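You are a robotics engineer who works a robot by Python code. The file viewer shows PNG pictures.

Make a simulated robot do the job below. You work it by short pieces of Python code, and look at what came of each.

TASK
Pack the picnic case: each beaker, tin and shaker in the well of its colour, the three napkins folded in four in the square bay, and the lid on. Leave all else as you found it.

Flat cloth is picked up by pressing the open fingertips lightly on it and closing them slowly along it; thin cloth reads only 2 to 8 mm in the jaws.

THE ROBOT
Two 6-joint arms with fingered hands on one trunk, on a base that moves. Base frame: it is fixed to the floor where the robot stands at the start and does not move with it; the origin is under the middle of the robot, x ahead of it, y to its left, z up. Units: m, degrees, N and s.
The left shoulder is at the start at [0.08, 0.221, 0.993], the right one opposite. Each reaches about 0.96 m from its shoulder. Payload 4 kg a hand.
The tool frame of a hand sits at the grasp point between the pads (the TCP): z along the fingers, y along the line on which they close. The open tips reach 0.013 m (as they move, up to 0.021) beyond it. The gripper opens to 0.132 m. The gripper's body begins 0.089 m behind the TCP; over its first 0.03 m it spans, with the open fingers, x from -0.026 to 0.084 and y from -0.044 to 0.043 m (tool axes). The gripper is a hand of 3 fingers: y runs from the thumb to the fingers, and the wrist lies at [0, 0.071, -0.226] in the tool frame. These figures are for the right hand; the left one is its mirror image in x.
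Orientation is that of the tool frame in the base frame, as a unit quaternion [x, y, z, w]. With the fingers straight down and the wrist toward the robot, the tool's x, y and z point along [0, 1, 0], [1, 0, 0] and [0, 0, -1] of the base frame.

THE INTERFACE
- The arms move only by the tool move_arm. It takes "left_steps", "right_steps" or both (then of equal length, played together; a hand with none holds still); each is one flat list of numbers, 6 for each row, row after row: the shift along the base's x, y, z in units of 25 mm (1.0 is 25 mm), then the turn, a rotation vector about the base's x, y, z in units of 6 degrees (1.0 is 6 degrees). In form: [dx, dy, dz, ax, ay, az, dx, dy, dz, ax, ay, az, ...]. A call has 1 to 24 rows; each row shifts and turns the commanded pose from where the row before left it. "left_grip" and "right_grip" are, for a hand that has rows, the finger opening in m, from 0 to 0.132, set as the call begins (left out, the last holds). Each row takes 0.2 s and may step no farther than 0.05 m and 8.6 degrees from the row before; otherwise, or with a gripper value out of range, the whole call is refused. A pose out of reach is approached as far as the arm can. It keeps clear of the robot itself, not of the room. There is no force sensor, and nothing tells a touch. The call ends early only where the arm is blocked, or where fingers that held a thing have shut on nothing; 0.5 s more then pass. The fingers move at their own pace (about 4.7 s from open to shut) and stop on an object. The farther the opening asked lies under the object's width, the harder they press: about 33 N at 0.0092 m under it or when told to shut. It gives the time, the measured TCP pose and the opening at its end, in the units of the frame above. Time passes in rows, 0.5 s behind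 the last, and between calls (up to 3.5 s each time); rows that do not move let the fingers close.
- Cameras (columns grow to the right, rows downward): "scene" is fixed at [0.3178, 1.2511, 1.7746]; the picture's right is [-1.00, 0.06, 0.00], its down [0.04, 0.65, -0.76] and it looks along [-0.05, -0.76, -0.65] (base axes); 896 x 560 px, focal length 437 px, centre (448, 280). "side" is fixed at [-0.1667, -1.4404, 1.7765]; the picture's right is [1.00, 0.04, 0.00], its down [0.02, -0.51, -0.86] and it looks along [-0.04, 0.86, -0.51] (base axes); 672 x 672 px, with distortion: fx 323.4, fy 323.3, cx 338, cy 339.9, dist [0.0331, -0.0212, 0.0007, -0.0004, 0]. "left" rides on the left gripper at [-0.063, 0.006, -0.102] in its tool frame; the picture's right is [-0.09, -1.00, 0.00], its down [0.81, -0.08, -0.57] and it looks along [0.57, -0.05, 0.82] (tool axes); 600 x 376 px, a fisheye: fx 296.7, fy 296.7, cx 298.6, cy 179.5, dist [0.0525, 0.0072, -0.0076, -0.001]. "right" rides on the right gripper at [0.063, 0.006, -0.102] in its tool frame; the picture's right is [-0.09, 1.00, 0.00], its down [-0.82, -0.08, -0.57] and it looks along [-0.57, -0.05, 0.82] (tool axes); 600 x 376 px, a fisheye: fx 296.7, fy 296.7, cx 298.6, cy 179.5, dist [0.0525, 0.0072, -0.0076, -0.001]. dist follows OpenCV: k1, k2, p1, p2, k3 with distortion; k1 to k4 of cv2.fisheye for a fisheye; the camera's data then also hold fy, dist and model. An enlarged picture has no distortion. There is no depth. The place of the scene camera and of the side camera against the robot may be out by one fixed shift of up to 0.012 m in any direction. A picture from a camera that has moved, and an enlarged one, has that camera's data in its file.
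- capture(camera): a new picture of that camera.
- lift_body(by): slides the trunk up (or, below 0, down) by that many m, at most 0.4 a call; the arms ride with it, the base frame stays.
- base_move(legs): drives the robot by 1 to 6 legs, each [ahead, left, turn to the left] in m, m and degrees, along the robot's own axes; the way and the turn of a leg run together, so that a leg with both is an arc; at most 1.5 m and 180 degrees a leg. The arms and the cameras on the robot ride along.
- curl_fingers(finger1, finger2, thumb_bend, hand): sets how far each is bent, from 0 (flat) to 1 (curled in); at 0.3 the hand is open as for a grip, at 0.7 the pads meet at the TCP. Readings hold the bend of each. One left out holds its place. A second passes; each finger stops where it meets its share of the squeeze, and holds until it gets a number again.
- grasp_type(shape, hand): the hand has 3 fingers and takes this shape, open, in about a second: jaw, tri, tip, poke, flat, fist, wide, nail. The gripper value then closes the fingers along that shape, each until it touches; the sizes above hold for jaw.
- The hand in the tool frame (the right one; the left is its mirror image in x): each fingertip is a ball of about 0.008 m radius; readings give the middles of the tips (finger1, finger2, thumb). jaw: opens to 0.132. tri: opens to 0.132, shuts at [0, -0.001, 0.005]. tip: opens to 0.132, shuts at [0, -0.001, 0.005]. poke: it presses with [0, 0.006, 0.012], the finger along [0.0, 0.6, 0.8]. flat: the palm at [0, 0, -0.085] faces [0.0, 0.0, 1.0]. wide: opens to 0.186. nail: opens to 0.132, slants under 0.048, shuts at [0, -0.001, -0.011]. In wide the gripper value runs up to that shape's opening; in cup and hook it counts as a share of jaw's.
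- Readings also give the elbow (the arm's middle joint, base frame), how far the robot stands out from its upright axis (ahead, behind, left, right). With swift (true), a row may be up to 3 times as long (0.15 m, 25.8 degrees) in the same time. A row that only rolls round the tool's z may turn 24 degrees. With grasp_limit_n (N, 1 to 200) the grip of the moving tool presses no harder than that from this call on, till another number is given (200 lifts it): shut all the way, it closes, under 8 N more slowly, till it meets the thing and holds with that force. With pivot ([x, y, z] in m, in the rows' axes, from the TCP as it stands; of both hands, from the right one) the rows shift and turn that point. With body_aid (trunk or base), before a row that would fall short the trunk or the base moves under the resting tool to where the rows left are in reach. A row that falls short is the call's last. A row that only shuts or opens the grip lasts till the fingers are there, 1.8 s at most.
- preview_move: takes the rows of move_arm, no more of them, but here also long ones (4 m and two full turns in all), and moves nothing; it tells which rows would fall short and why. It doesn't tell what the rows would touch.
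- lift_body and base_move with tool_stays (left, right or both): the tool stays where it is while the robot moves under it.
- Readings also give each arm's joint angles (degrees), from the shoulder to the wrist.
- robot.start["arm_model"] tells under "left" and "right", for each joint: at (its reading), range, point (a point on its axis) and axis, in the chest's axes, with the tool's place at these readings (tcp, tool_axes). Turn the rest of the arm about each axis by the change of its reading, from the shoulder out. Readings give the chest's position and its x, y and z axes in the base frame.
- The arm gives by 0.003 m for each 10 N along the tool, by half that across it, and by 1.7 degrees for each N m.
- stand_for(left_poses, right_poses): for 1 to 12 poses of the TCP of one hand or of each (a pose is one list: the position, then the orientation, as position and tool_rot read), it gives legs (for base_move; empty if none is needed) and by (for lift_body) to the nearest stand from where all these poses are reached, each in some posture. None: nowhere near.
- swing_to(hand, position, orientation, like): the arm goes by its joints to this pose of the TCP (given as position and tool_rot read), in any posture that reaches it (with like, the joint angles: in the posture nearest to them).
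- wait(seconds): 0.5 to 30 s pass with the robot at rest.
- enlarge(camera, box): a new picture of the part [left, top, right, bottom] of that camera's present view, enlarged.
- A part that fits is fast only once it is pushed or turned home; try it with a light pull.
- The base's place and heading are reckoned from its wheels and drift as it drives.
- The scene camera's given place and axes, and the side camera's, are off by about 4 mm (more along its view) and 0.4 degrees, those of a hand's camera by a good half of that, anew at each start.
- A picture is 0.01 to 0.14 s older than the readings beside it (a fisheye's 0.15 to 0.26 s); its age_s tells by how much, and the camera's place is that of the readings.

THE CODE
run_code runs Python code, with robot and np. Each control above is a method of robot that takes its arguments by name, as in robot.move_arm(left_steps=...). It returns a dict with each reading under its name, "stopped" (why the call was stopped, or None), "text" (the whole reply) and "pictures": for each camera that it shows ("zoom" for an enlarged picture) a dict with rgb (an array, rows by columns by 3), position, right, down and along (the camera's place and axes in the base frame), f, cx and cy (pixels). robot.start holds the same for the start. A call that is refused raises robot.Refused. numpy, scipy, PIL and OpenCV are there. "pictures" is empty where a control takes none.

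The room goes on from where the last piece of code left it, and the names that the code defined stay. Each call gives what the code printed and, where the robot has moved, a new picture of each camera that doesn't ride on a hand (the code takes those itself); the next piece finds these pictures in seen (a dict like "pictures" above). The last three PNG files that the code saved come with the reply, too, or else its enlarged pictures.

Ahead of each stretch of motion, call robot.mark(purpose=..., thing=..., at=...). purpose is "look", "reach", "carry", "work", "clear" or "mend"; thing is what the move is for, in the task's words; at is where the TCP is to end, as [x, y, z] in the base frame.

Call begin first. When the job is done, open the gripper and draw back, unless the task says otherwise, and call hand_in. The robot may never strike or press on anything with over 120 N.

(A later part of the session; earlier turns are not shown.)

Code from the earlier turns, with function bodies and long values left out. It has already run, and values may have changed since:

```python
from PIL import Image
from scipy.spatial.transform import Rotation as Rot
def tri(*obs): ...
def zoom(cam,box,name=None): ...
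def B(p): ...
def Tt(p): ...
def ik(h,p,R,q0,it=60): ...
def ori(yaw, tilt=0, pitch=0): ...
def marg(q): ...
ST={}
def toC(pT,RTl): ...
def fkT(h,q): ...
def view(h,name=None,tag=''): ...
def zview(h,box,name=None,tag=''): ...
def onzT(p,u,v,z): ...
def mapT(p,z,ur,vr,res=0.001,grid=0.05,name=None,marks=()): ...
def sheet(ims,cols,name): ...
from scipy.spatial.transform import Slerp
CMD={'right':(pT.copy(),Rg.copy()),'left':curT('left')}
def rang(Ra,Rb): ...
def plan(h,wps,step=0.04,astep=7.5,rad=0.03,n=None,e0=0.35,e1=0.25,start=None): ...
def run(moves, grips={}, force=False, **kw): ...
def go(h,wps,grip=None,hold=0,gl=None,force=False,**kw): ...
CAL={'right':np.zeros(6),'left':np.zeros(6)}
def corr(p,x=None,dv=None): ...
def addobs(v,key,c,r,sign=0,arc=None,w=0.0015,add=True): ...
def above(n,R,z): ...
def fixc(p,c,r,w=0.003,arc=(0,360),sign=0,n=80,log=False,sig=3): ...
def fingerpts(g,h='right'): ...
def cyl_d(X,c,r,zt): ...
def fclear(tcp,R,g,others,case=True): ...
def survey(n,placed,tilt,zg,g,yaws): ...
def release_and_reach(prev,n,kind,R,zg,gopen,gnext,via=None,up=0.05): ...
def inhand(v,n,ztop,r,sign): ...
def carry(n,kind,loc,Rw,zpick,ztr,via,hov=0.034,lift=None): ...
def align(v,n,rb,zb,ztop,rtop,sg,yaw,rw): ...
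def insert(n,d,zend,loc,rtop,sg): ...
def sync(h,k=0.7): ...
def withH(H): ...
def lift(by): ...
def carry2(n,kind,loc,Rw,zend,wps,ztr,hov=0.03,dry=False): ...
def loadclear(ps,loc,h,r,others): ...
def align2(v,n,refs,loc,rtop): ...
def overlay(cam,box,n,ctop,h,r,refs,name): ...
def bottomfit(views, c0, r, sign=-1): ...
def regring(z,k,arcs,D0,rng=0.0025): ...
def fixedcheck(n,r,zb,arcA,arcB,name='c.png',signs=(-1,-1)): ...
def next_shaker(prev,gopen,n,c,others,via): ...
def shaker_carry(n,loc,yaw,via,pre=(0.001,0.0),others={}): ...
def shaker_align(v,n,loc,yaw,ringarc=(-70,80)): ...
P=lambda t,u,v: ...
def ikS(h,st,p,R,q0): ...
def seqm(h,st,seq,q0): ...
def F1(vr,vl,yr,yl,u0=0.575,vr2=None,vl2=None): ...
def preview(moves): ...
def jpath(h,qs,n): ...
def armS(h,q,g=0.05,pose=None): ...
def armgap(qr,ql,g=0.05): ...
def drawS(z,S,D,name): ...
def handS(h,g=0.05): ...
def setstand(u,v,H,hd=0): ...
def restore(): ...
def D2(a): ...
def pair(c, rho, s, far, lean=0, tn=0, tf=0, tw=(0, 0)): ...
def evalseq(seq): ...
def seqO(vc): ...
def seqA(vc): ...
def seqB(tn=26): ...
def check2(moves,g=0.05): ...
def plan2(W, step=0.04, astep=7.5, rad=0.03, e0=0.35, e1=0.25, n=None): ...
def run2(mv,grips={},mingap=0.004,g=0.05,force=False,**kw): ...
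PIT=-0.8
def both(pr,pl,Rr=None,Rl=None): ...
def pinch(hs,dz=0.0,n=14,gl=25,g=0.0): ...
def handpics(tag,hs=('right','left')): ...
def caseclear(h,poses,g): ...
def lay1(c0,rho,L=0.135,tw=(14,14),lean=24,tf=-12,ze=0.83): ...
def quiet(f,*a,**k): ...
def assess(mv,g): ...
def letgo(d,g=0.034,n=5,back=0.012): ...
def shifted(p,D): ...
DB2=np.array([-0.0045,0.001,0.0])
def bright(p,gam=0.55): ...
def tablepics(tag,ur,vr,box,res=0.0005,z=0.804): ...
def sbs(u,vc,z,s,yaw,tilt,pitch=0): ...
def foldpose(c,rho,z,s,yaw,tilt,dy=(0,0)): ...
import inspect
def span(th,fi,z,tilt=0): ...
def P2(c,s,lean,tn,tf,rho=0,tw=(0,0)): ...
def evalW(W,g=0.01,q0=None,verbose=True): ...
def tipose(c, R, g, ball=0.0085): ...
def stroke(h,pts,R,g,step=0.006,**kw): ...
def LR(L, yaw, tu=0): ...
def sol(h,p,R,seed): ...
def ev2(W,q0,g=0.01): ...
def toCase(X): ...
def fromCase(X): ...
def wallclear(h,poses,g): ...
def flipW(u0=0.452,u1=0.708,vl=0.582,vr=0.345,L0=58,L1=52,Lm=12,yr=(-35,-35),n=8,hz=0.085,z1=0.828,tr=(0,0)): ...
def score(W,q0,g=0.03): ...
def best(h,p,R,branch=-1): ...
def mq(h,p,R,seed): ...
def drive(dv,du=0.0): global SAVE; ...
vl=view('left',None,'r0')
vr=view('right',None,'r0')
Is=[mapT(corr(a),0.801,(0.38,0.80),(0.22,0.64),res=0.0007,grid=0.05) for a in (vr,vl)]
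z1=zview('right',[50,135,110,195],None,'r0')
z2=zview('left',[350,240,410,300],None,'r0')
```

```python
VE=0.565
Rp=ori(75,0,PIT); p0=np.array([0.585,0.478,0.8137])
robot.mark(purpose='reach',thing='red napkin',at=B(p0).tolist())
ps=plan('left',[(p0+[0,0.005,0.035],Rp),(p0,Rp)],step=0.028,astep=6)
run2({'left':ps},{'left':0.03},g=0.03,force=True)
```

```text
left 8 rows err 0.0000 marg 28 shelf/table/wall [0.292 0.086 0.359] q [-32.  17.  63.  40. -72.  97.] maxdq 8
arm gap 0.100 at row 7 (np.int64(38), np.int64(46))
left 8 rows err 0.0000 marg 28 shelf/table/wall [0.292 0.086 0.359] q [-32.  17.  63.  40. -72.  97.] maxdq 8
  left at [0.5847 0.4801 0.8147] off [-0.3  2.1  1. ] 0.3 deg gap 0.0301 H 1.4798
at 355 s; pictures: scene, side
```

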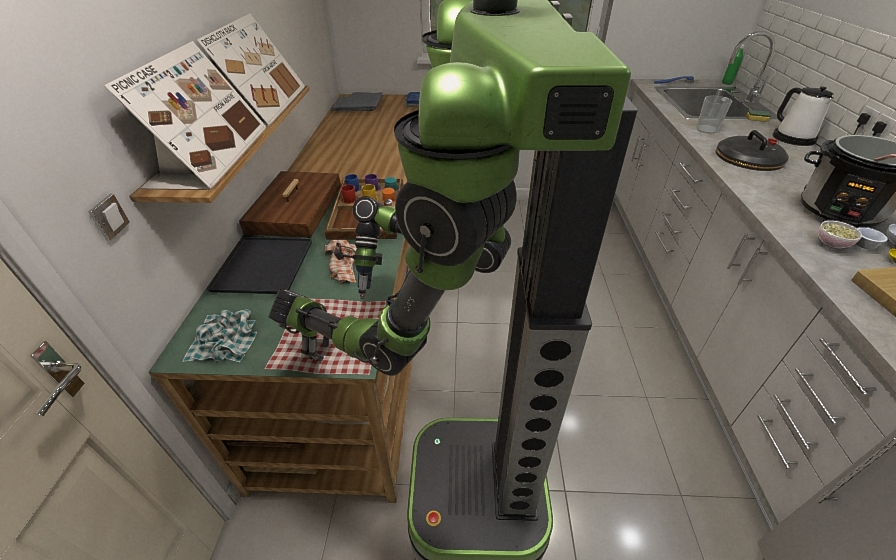

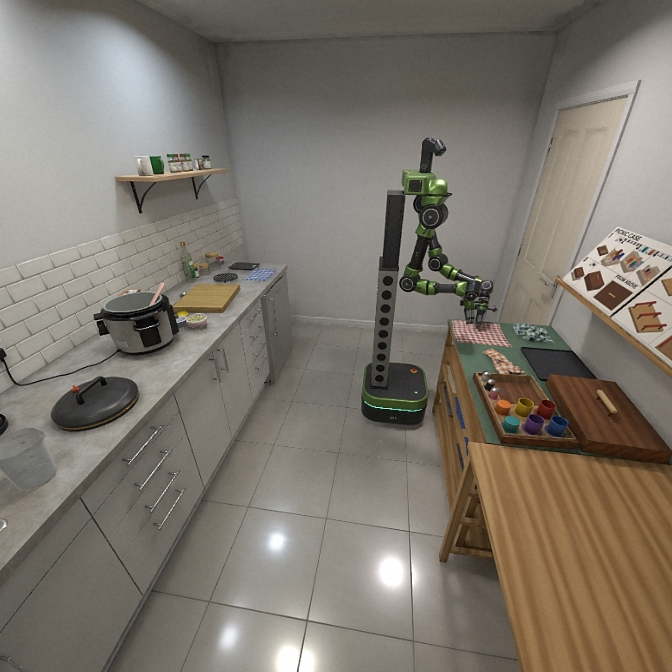

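```python
CMD['left']=(CMD['left'][0]+[0,0.0019,0],CMD['left'][1])
robot.mark(purpose='work',thing='red napkin (slide its edge over the table end)',at=B(CMD['left'][0]+[0,0.05,0]).tolist())
go('left',[(CMD['left'][0]+[0,0.051,0.0002],Rp)],step=0.01,force=True)
vl=view('left','a.png','r1'); zs=zoom('scene',[250,290,410,400],'b.png')
```

```text
left 8 rows err 0.0001 marg 38 shelf/table/wall [0.299 0.086 0.359] q [-27.  13.  70.  40. -77.  94.] maxdq 1
  left at [0.5842 0.531  0.8144] off [-0.8  0.1  0.5] 0.1 deg gap 0.0299 H 1.4798
at 357 s; pictures: scene, side, a.png, b.png
```

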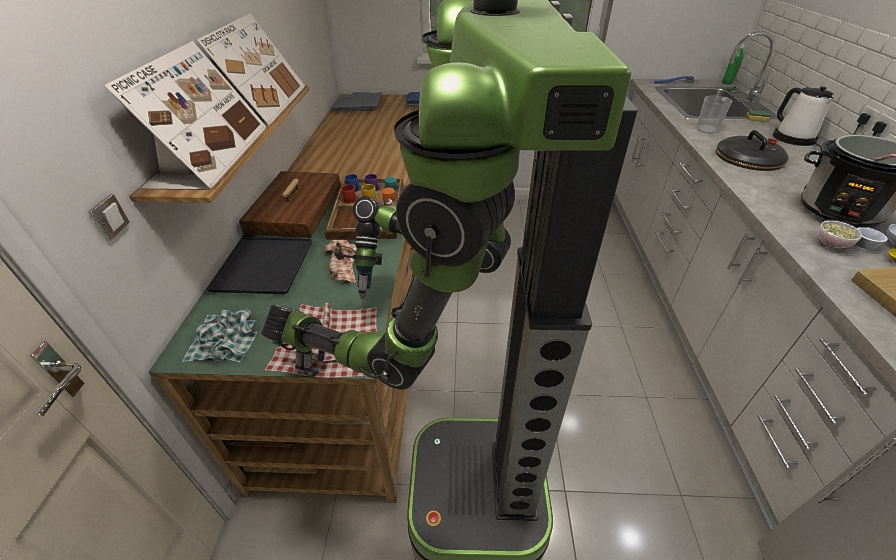

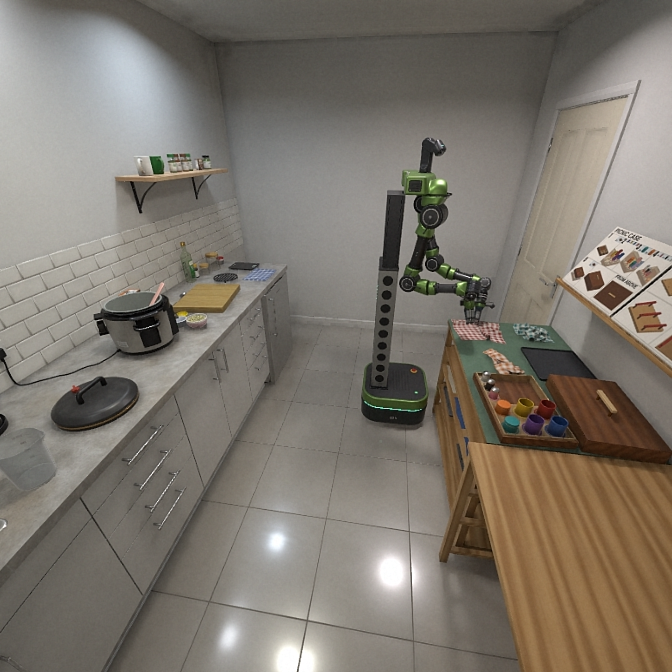

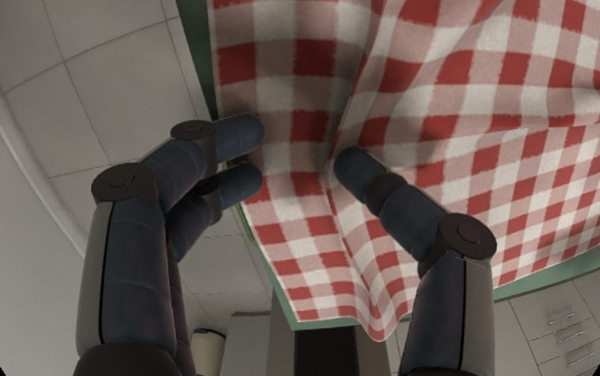

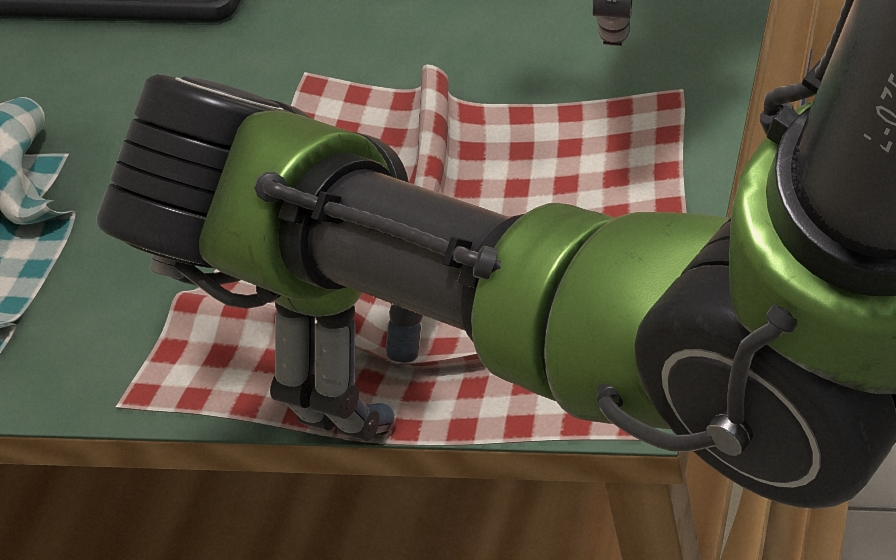

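```python
robot.mark(purpose='mend',thing='red napkin (the slide made a ridge)',at=B([0.70,0.52,0.815]).tolist())
W=[{'left':(CMD['left'][0]+[0.004,0,0.05],Rp),'right':(np.array([0.48,0.37,0.915]),ori(-88,6,0))},
   {'left':(np.array([0.70,0.53,0.90]),ori(90,0,0)),'right':(np.array([0.475,0.50,0.90]),ori(-90,0,0))}]
run2(plan2(W,step=0.03,astep=6,rad=0.02),{'left':0.013,'right':0.013},g=0.02)
vl=view('left',None,'r2'); vr=view('right',None,'r2'); sheet([Image.fromarray(a['rgb']) for a in (vr,vl)],2,'a.png')
Is=[mapT(corr(a),0.801,(0.38,0.80),(0.22,0.64),res=0.0007,grid=0.05) for a in (vr,vl)]; sheet(Is,2,'b.png'); zs=zoom('scene',[250,290,410,400],'c.png')
```

```text
right 9 rows err 0.0000 marg 9 shelf/table/wall [0.322 0.172 0.468] q [-15. -15. 114.  38. -87. 108.] maxdq 7
left 9 rows err 0.0001 marg 31 shelf/table/wall [0.251 0.098 0.243] q [-22.  26.  64.  38. -77. 107.] maxdq 4
arm gap 0.081 at row 4 (np.int64(55), np.int64(46))
left 9 rows err 0.0001 marg 31 shelf/table/wall [0.251 0.098 0.243] q [-22.  26.  64.  38. -77. 107.] maxdq 4
right 9 rows err 0.0000 marg 9 shelf/table/wall [0.322 0.172 0.468] q [-15. -15. 114.  38. -87. 108.] maxdq 7
  left at [0.7002 0.5304 0.8997] off [ 0.2  0.4 -0.3] 0.1 deg gap 0.0112 H 1.4798
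  right at [0.4749 0.5    0.8999] off [-0.1 -0.  -0.1] 0.1 deg gap 0.0132 H 1.4798
at 360 s; pictures: scene, side, a.png, b.png, c.png
```

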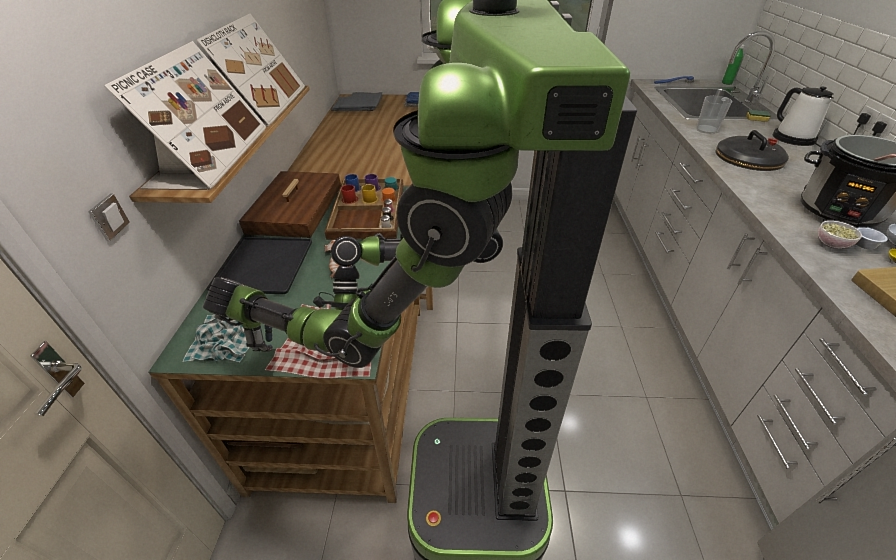

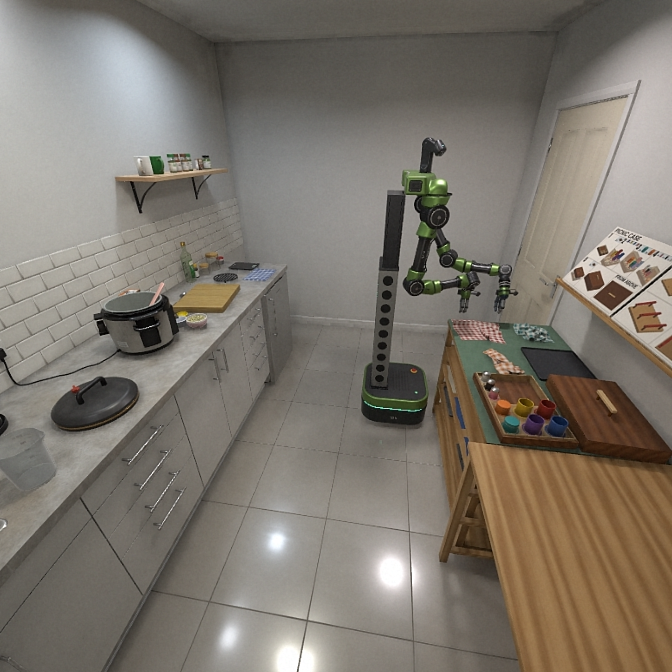

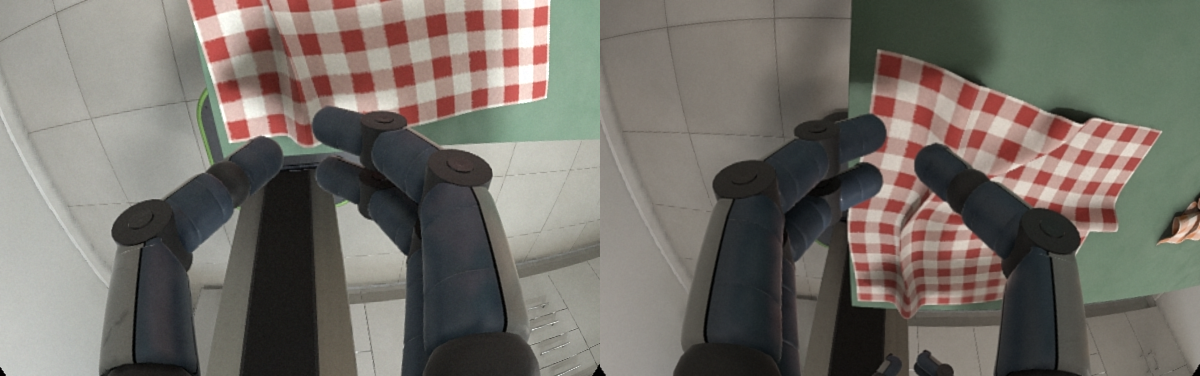

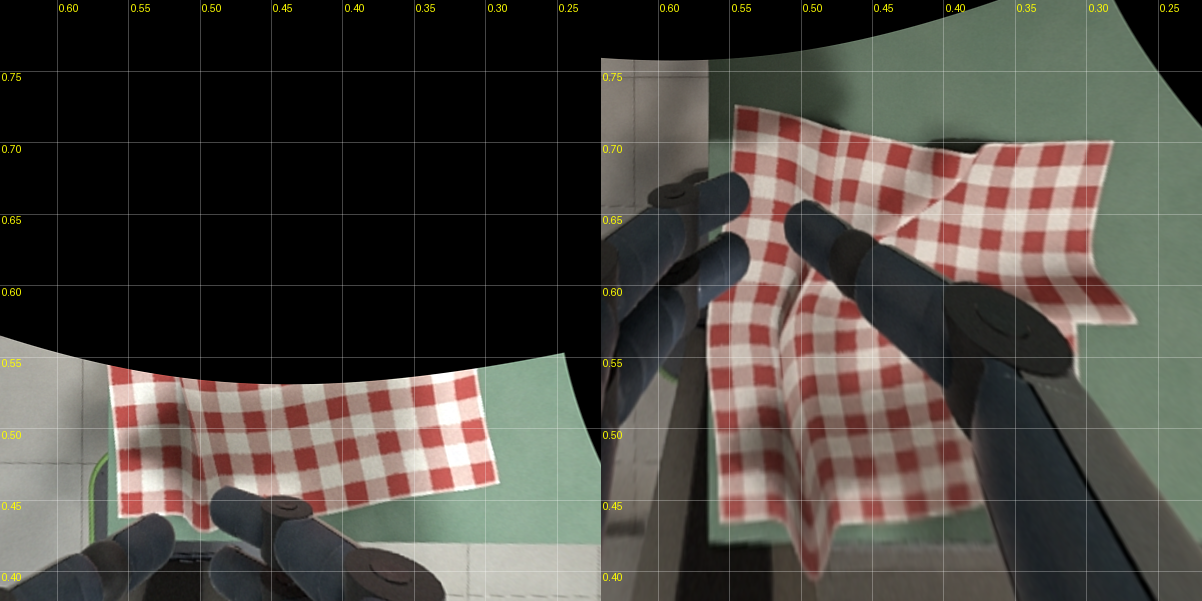

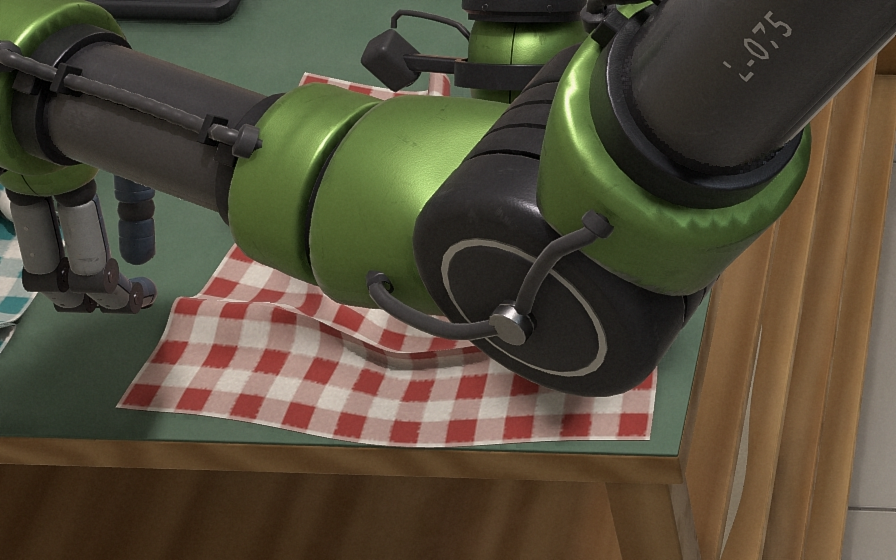

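```python
pl=np.array([0.706,0.524,0.8135]); prr=np.array([0.461,0.537,0.8135]); RLv=ori(90,0,-1.5); RRv=ori(-90,0,1.0)
robot.mark(purpose='work',thing='red napkin (draw its left corners over the table end)',at=B(pl+[0,0.051,0]).tolist())
W=[{'left':(pl+[0,0,0.03],RLv),'right':(prr+[0,0,0.03],RRv)},{'left':(pl,RLv),'right':(prr,RRv)}]
run2(plan2(W,step=0.024),{},g=0.02,force=True)
W=[{'left':(pl+[0.001,0.051,0.0002],RLv),'right':(prr+[0,0.038,0.0002],RRv)}]
run2(plan2(W,step=0.01),{},g=0.02,force=True)
handpics('r3'); zs=zoom('scene',[250,330,410,420],'c.png')
```

```text
right 7 rows err 0.0001 marg 30 shelf/table/wall [0.331 0.086 0.47 ] q [-22. -14.  99.  40. -71. 104.] maxdq 4
left 7 rows err 0.0000 marg 34 shelf/table/wall [0.253 0.085 0.237] q [-23.  34.  36.  41. -61.  94.] maxdq 6
arm gap 0.090 at row 0 (np.int64(56), np.int64(61))
left 7 rows err 0.0000 marg 34 shelf/table/wall [0.253 0.085 0.237] q [-23.  34.  36.  41. -61.  94.] maxdq 6
right 7 rows err 0.0001 marg 30 shelf/table/wall [0.331 0.086 0.47 ] q [-22. -14.  99.  40. -71. 104.] maxdq 4
  left at [0.7058 0.5236 0.8152] off [-0.2 -0.4  1.7] 0.1 deg gap 0.0117 H 1.48
  right at [0.4609 0.5367 0.8149] off [-0.1 -0.3  1.4] 0.1 deg gap 0.0134 H 1.48
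right 8 rows err 0.0001 marg 44 shelf/table/wall [0.353 0.086 0.482] q [-29. -12.  97.  38. -67. 110.] maxdq 1
left 8 rows err 0.0001 marg 35 shelf/table/wall [0.265 0.085 0.236] q [-18.  30.  44.  40. -67.  92.] maxdq 2
arm gap 0.104 at row 0 (np.int64(58), np.int64(61))
left 8 rows err 0.0001 marg 35 shelf/table/wall [0.265 0.085 0.236] q [-18.  30.  44.  40. -67.  92.] maxdq 2
right 8 rows err 0.0001 marg 44 shelf/table/wall [0.353 0.086 0.482] q [-29. -12.  97.  38. -67. 110.] maxdq 1
  left at [0.7072 0.5747 0.8145] off [ 0.2 -0.3  0.8] 0.3 deg gap 0.0123 H 1.4798
  right at [0.461  0.5728 0.8157] off [ 0.  -2.2  2. ] 0.4 deg gap 0.0143 H 1.4798
at 364 s; pictures: scene, side, a.png, b.png, c.png
```

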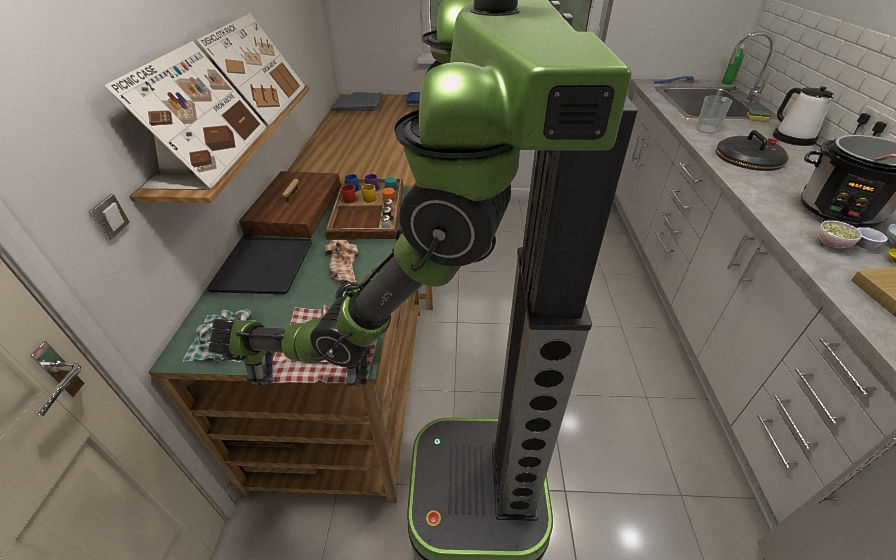

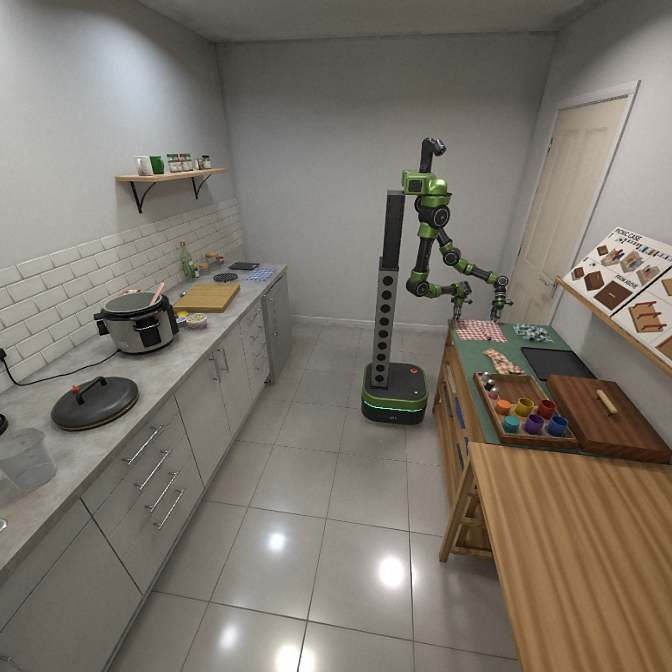

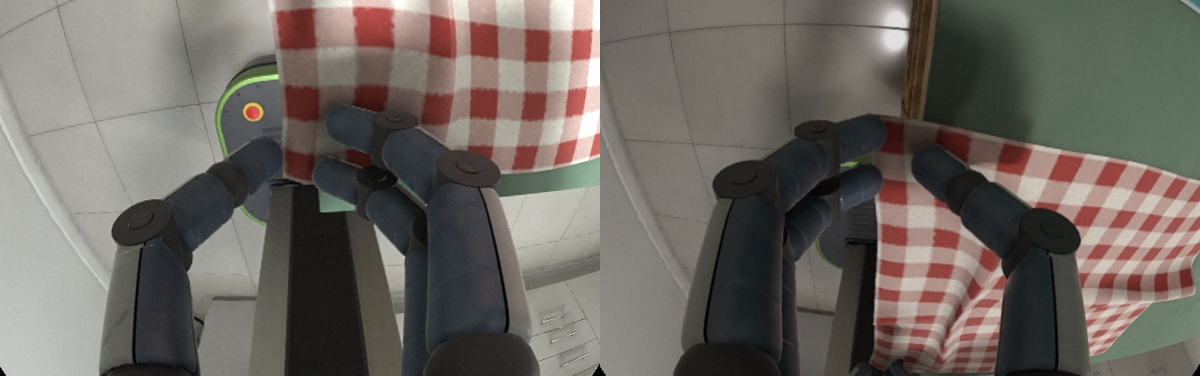

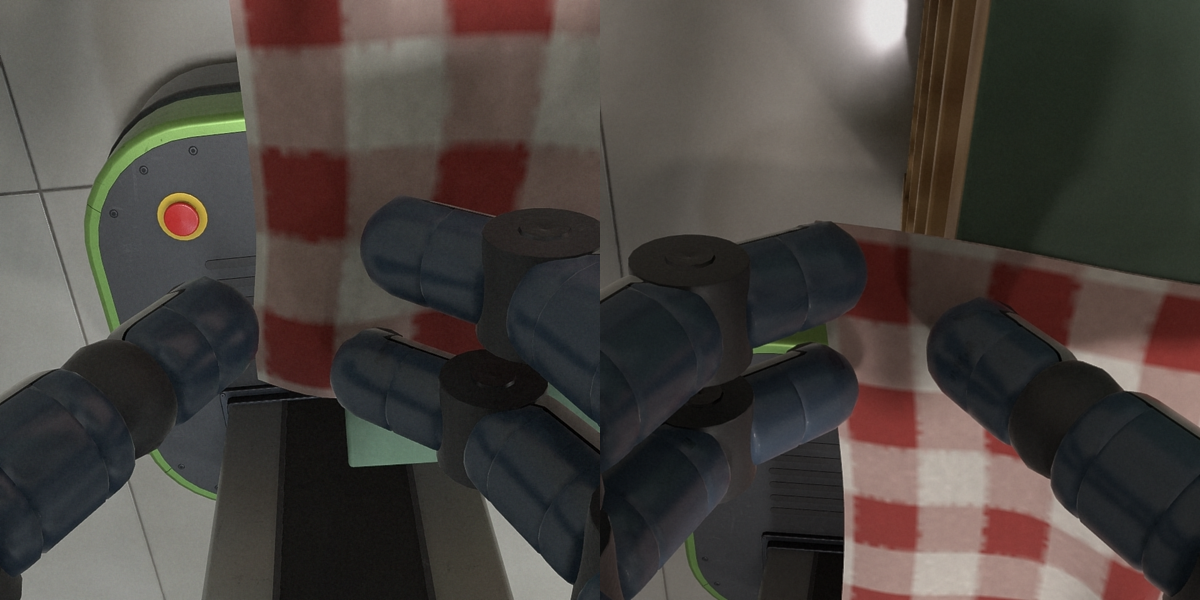

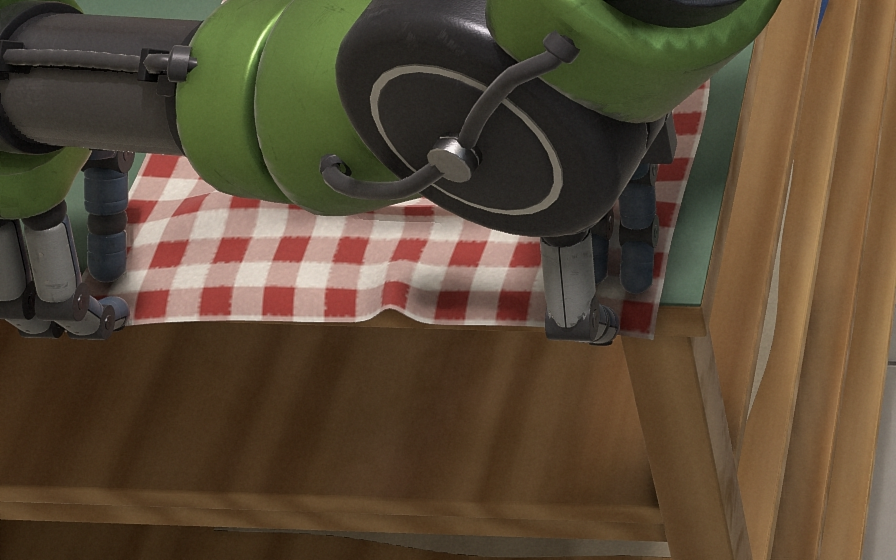

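```python
def qof(h,pose,seed):
    q,e=ik(h,*toC(*pose),np.array(seed,float),100); assert e<1e-3,(h,e); return q
def oriwps(h,qs,n):
    return [R for p,R in jpath(h,qs,n)]
def bez(P,t):
    P=np.array(P,float)
    while len(P)>1: P=P[:-1]*(1-t)+P[1:]*t
    return P[0]
def smooth(n,a=0.15):
    t=np.linspace(0,1,n+1); v=np.minimum(1,np.minimum((t[:-1]+0.5/n)/a+0.25,(1-t[:-1]-0.5/n)/a+0.2)); s=np.cumsum(v); return s/s[-1]
def turnpath(h,start,Ppts,qs,amax=7.6,smax=0.04,n=None):
    # orientation follows the joint line through qs, position a Bezier curve; rows evenly spaced in angle/length
    T=np.linspace(0,1,121); qs=np.array(qs,float); k=np.linspace(0,1,len(qs))
    Rs=[fkT(h,np.array([np.interp(t,k,qs[:,j]) for j in range(7)]))[1] for t in T]
    d0=Rot.from_matrix(start[1]@Rs[0].T).as_rotvec(); Rs=[Rot.from_rotvec(d0*(1-t)).as_matrix()@R for t,R in zip(T,Rs)]
    P=np.array([bez([start[0]]+list(Ppts),t) for t in T])
    d=np.maximum(np.linalg.norm(np.diff(P,axis=0),axis=1)/smax,np.array([rang(a,b) for a,b in zip(Rs[:-1],Rs[1:])])/amax); s=np.r_[0,np.cumsum(d)]
    N=n or int(np.ceil(s[-1]/0.88)); tt=np.interp(smooth(N)*s[-1],s,T); sl=Slerp(T,Rot.from_matrix(Rs))
    return [(bez([start[0]]+list(Ppts),t),sl(t).as_matrix()) for t in tt]
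R_F0=LR(60,-90); pre=np.array([0.455,0.635,0.805])
qa=qof('left',(CMD['left'][0]+[0,0,0.02],CMD['left'][1]),ST['left_joint angles']); qb=qof('left',(pre,R_F0),[-20,-10,0,100,12,-88,-54])
up=[(CMD['left'][0]+[0,0,z],CMD['left'][1]) for z in (0.004,0.014)]
pl_=up+turnpath('left',up[-1],[[0.70,0.60,0.93],[0.52,0.66,0.93],[0.455,0.66,0.85],pre],[qa,qb])
pr_=plan('right',[(CMD['right'][0]+[0,0,0.05],CMD['right'][1]),(np.array([0.50,0.335,0.90]),ori(-78,4,0))],step=0.03)
print(len(pl_),len(pr_)); g_,Q=check2({'left':pl_,'right':pr_},0.045)
print([int(marg(q)) for q in Q['left']], max(rang(a[1],b[1]) for a,b in zip(pl_[:-1],pl_[1:])))
```

```text
30 12
right 30 rows err 0.0000 marg 2 shelf/table/wall [0.289 0.099 0.451] q [  17.  -11.  110.   40. -113.   72.] maxdq 6
left 30 rows err 0.0000 marg 28 shelf/table/wall [0.3   0.09  0.236] q [ -0. -15.  89.  21. -76. -96.] maxdq 10
arm gap 0.093 at row 1 (np.int64(67), np.int64(72))
[43, 45, 43, 41, 38, 36, 33, 31, 30, 29, 28, 28, 28, 28, 28, 29, 29, 30, 31, 32, 32, 33, 34, 35, 36, 36, 37, 38, 39, 39] 7.108457522212975
at 364 s; pictures: none, as the robot has not moved
```

```python
pr_=plan('right',[(CMD['right'][0]+[0,0,0.05],CMD['right'][1]),(np.array([0.505,0.34,0.885]),ori(-84,8,0))],step=0.022)
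robot.mark(purpose='reach',thing='red napkin (near corners)',at=B([0.455,0.578,0.803]).tolist())
run2({'left':pl_,'right':pr_},{'left':0.045,'right':0.04},g=0.045)
vl=view('left',None,'r4'); vr=view('right',None,'r4'); sheet([Image.fromarray(a['rgb']) for a in (vr,vl)],2,'a.png')
mapT(corr(vr),0.801,(0.40,0.60),(0.22,0.46),res=0.0004,grid=0.02,name='b.png'); zs=zoom('scene',[250,290,410,400],'c.png')
```

```text
right 30 rows err 0.0001 marg 11 shelf/table/wall [0.308 0.096 0.453] q [  18.  -14.  110.   41. -104.   72.] maxdq 5
left 30 rows err 0.0000 marg 28 shelf/table/wall [0.3   0.09  0.236] q [ -0. -15.  89.  21. -76. -96.] maxdq 10
arm gap 0.090 at row 6 (np.int64(56), np.int64(46))
left 30 rows err 0.0000 marg 28 shelf/table/wall [0.3   0.09  0.236] q [ -0. -15.  89.  21. -76. -96.] maxdq 10
right 30 rows err 0.0001 marg 11 shelf/table/wall [0.308 0.096 0.453] q [  18.  -14.  110.   41. -104.   72.] maxdq 5
  left at [0.5708 0.6349 0.8989] off [-0.2  0.5  0.1] 0.3 deg gap 0.0447 H 1.4798
  right at [0.5048 0.3399 0.8845] off [-0.2 -0.1 -0.5] 0.5 deg gap 0.0409 H 1.4798
  left at [0.4552 0.6356 0.8048] off [ 0.2  0.6 -0.2] 0.3 deg gap 0.0447 H 1.4798
  right at [0.505  0.3402 0.8846] off [ 0.   0.2 -0.4] 0.5 deg gap 0.0409 H 1.4798
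at 371 s; pictures: scene, side, a.png, b.png, c.png
```

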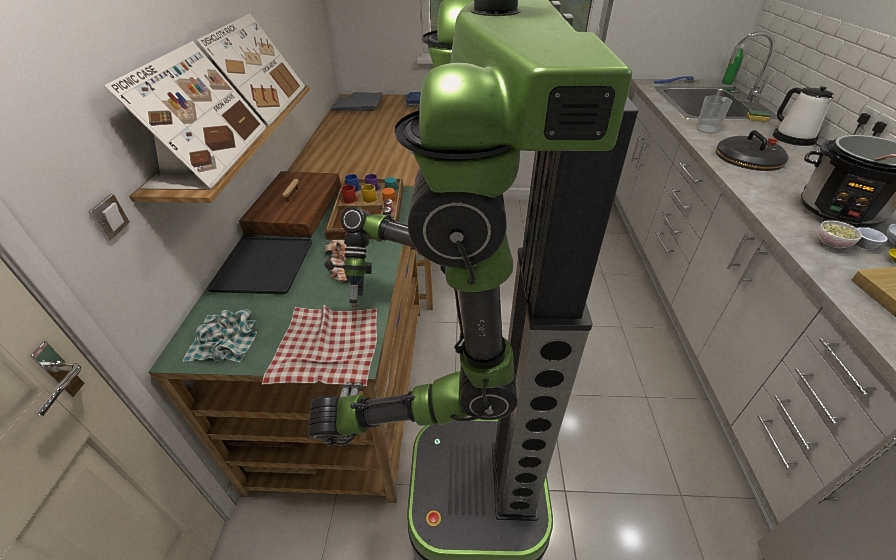

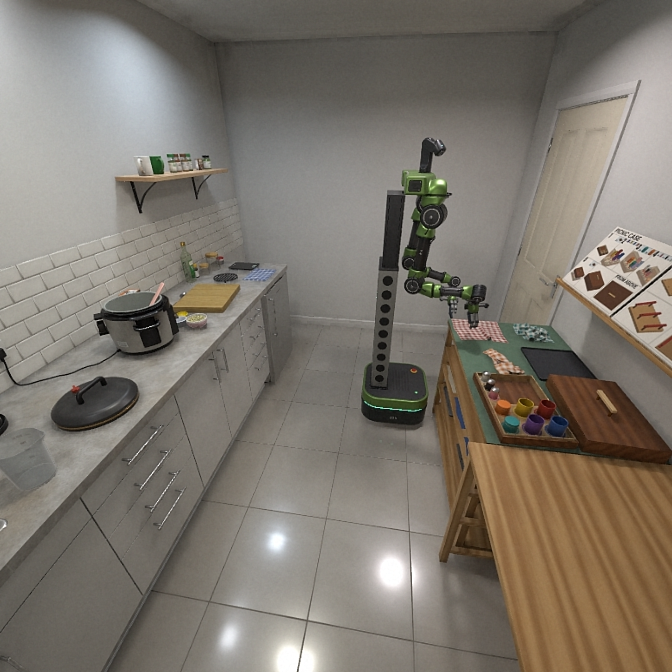

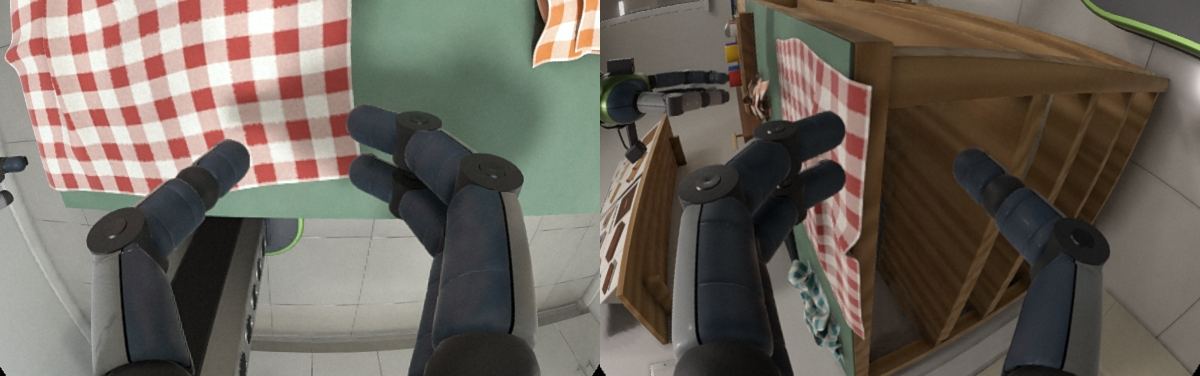

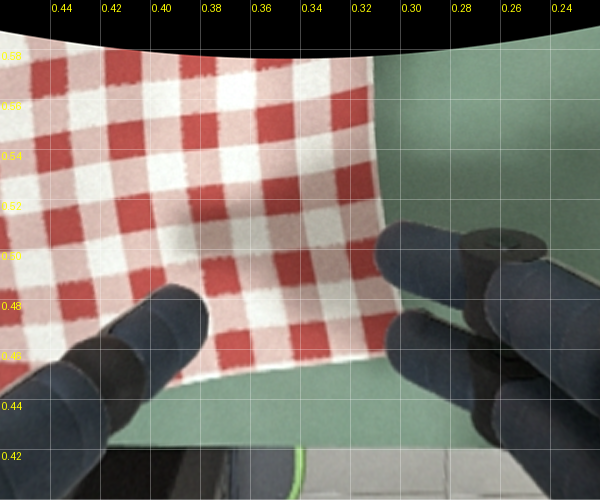

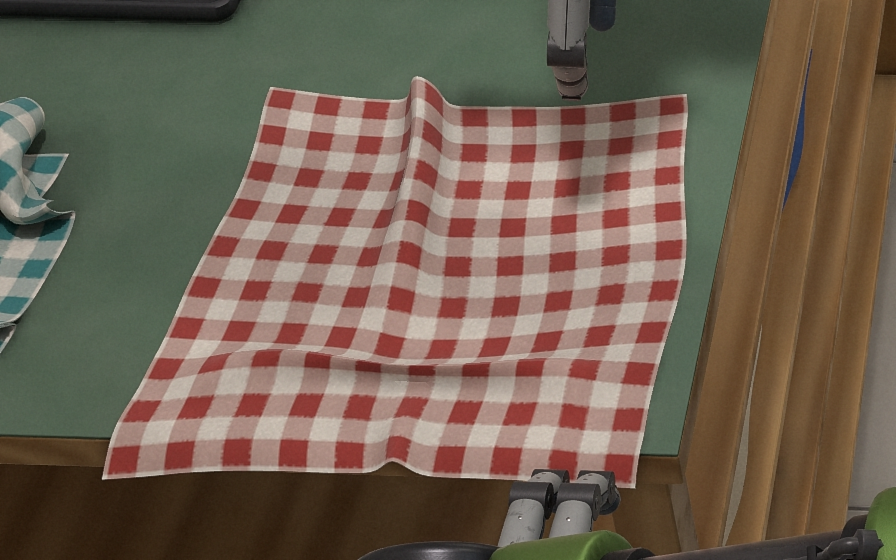

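```python
za=zview('left',[225,25,325,125],None,'r4'); zb=zview('left',[235,305,295,365],None,'r4'); sheet([Image.fromarray(a['rgb']) for a in (za,zb)],2,'a.png')
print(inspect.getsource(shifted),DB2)
s_=shifted(zs,DB2)
for nm,pt in (('table corner',(681,456)),('NL',(635,488)),('FL',(103,479)),('NR',(687,94)),('FR',(271,87))): print(nm,onzT(s_,*pt,0.801).round(4),onzT(s_,*pt,0.79).round(4))
```

```text
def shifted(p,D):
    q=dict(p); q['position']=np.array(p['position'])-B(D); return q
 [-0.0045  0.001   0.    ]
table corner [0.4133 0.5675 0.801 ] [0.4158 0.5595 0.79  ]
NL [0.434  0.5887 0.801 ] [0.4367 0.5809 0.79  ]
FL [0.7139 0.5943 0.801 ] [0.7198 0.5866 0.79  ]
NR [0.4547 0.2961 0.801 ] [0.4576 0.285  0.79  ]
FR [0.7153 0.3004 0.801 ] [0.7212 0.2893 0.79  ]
at 371 s; pictures: a.png
```

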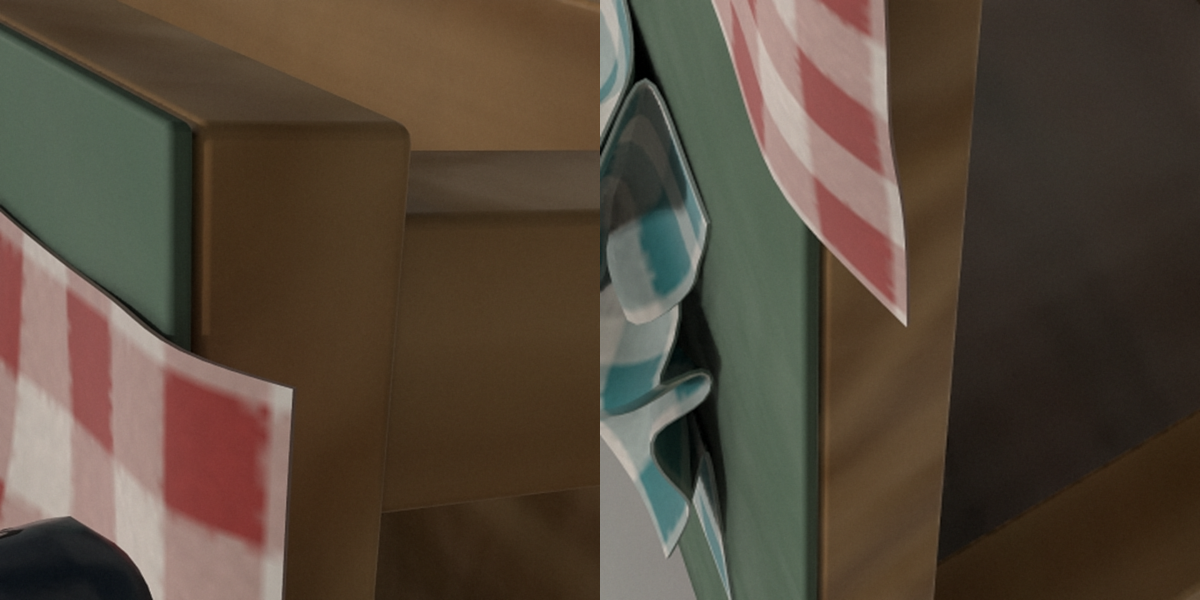

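```python
DB3=DB2-np.array([0.005,-0.003,0]); s_=shifted(zs,DB3)
for nm,a,pa_,pt in (('table',za,(178,118),(681,456)),('NL',za,(292,388),(635,488)),('FL',zb,(306,324),(103,479))):
    X,e=tri((corr(a),*pa_),(s_,*pt)); print(nm,Tt(X).round(4),e)
print(onzT(s_,687,94,0.801),onzT(s_,271,87,0.801))
```

```text
table [0.4198 0.5611 0.7962] [0.0004, 0.0004]
NL [0.4417 0.5788 0.7912] [0.0003, 0.0003]
FL [0.7227 0.5868 0.794 ] [0.0003, 0.0003]
[0.4597 0.2931 0.801 ] [0.7203 0.2974 0.801 ]
at 371 s; pictures: none, as the robot has not moved
```

```python
def byfing(c,R,g): return (np.array(c,float)-R@np.array([0,g/2+0.0085,0.005]),R)
def bythumb(c,R,g): return (np.array(c,float)-R@np.array([0,-(g/2+0.0085),0.004]),R)
for y in (-65,-72): print(y,mq('right',[0.478,0.336,0.8133],ori(y,0,PIT),ST['right_joint angles']))
RRp=ori(-68,0,PIT); pR=np.array([0.478,0.336,0.8133])
g0=0.045
f0=byfing([0.461,0.546,0.8088],R_F0,g0); f1=byfing([0.461,0.559,0.8088],R_F0,g0)
print(f0[0],f1[0], f0[0]+R_F0@np.array([0,-0.031,0.004]))
pl_=plan('left',[(f0[0]+[0,0.012,0.014],R_F0),f0],step=0.014,rad=0.01)
pr_=plan('right',[(pR+[0,0,0.025],RRp),(pR,RRp)],n=len(pl_))
run2({'left':pl_,'right':pr_},{},g=0.045,force=True)
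handpics('r5')
```

```text
-65 (5, array([  15.1321,   -9.1972,    0.    ,   94.7548,   31.3652, -109.821 ,   55.2449]))
-72 (8, array([  16.0242,  -10.1999,    0.    ,   95.6833,   33.5076, -106.4869,   60.6097]))
[0.461  0.5658 0.7845] [0.461  0.5788 0.7845] [0.461  0.5779 0.7556]
right 8 rows err 0.0001 marg 3 shelf/table/wall [0.272 0.085 0.455] q [  16.  -10.   95.   32. -108.   58.] maxdq 3
left 8 rows err 0.0001 marg 40 shelf/table/wall [0.533 0.061 0.515] q [-15. -11.  82.  21. -68. -83.] maxdq 3
arm gap 0.146 at row 7 (np.int64(38), np.int64(15))
left 8 rows err 0.0001 marg 40 shelf/table/wall [0.533 0.061 0.515] q [-15. -11.  82.  21. -68. -83.] maxdq 3
right 8 rows err 0.0001 marg 3 shelf/table/wall [0.272 0.085 0.455] q [  16.  -10.   95.   32. -108.   58.] maxdq 3
  left at [0.4612 0.5661 0.7848] off [0.2 0.3 0.3] 0.2 deg gap 0.0449 H 1.48
  right at [0.4777 0.3365 0.8149] off [-0.3  0.5  1.6] 0.5 deg gap 0.0416 H 1.48
at 373 s; pictures: scene, side, a.png, b.png
```

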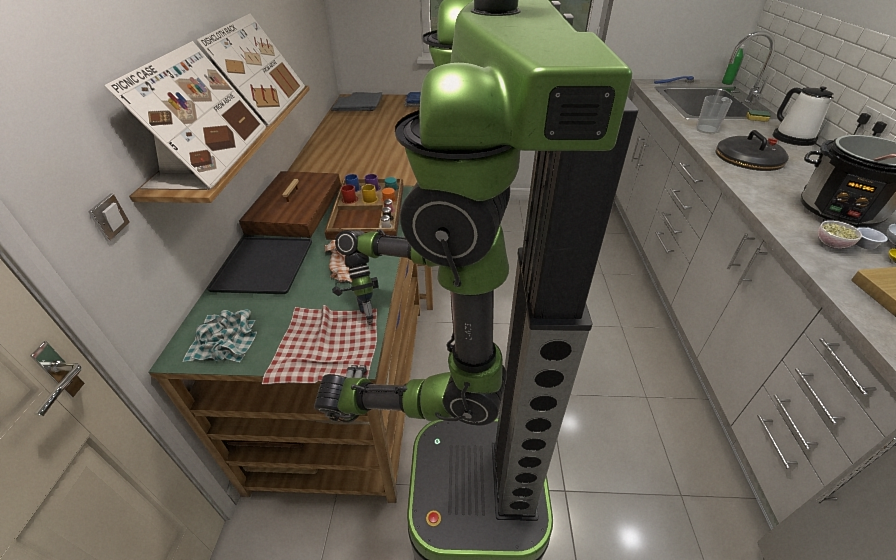

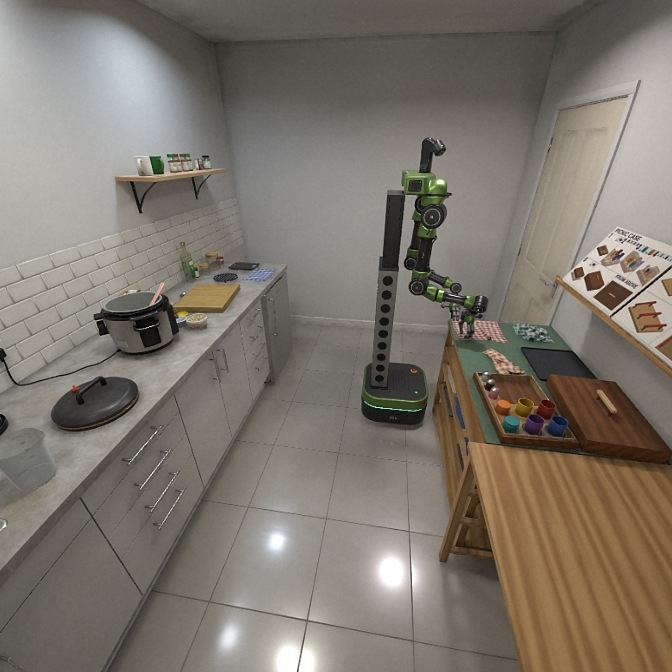

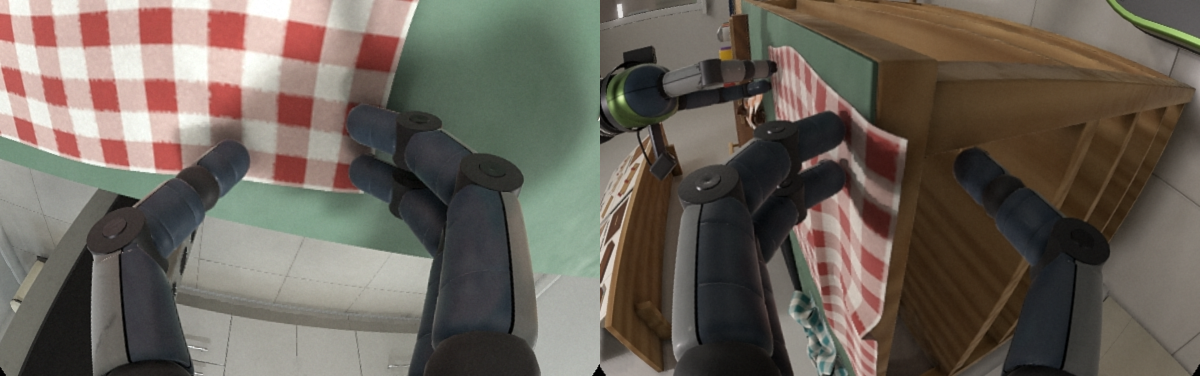

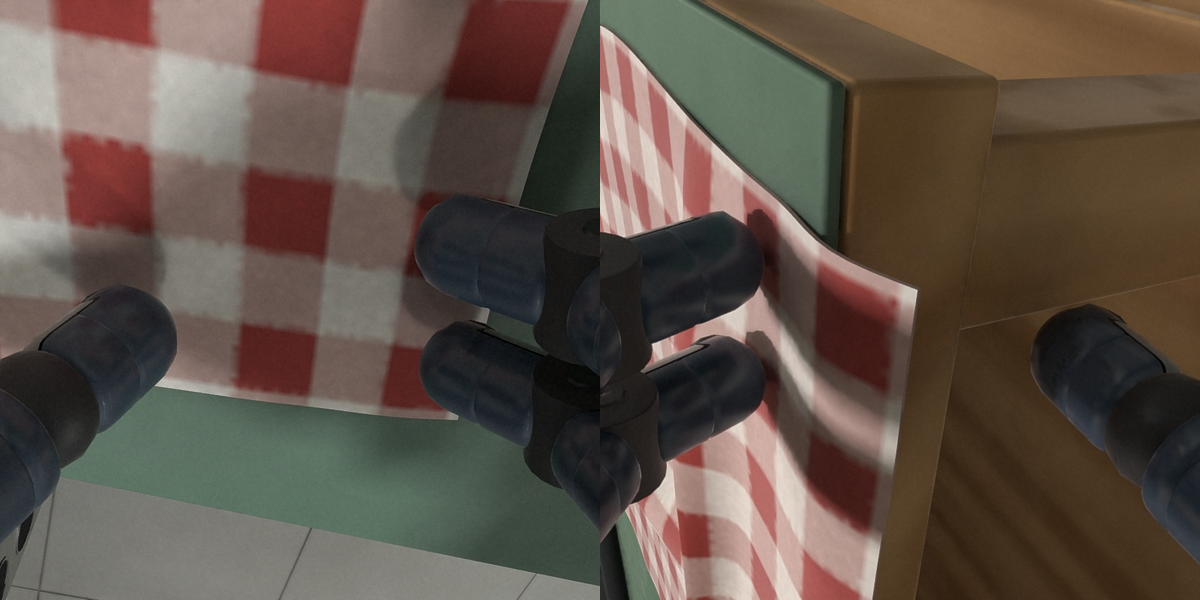

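```python
robot.mark(purpose='work',thing='red napkin (grip the near corners)',at=B([0.461,0.573,0.815]).tolist())
f1=byfing([0.461,0.5605,0.8080],R_F0,g0)
ps=[(f0[0]+(f1[0]-f0[0])*t+[0,0,-0.0008*(1-t)],R_F0) for t in (0.15,0.45,0.78,1.0)]
t1=bythumb([0.461,0.5785,0.775],R_F0,g0); t2=bythumb([0.461,0.5765,0.794],R_F0,g0)
ps+=plan('left',[(f1[0]+[0,-0.002,0.008],R_F0),t1,t2],start=ps[-1],step=0.011,rad=0.004)
run({'left':ps},{},force=True)
z_=zview('left',[190,40,410,260],'a.png')
```

```text
left 11 rows err 0.0001 marg 41 shelf/table/wall [0.521 0.063 0.514] q [-15. -13.  91.  20. -74. -81.] maxdq 2
  left at [0.4601 0.5652 0.823 ] off [-0.9  0.7  0.2] 0.2 deg gap 0.0449 H 1.4798
at 376 s; pictures: scene, side, a.png
```

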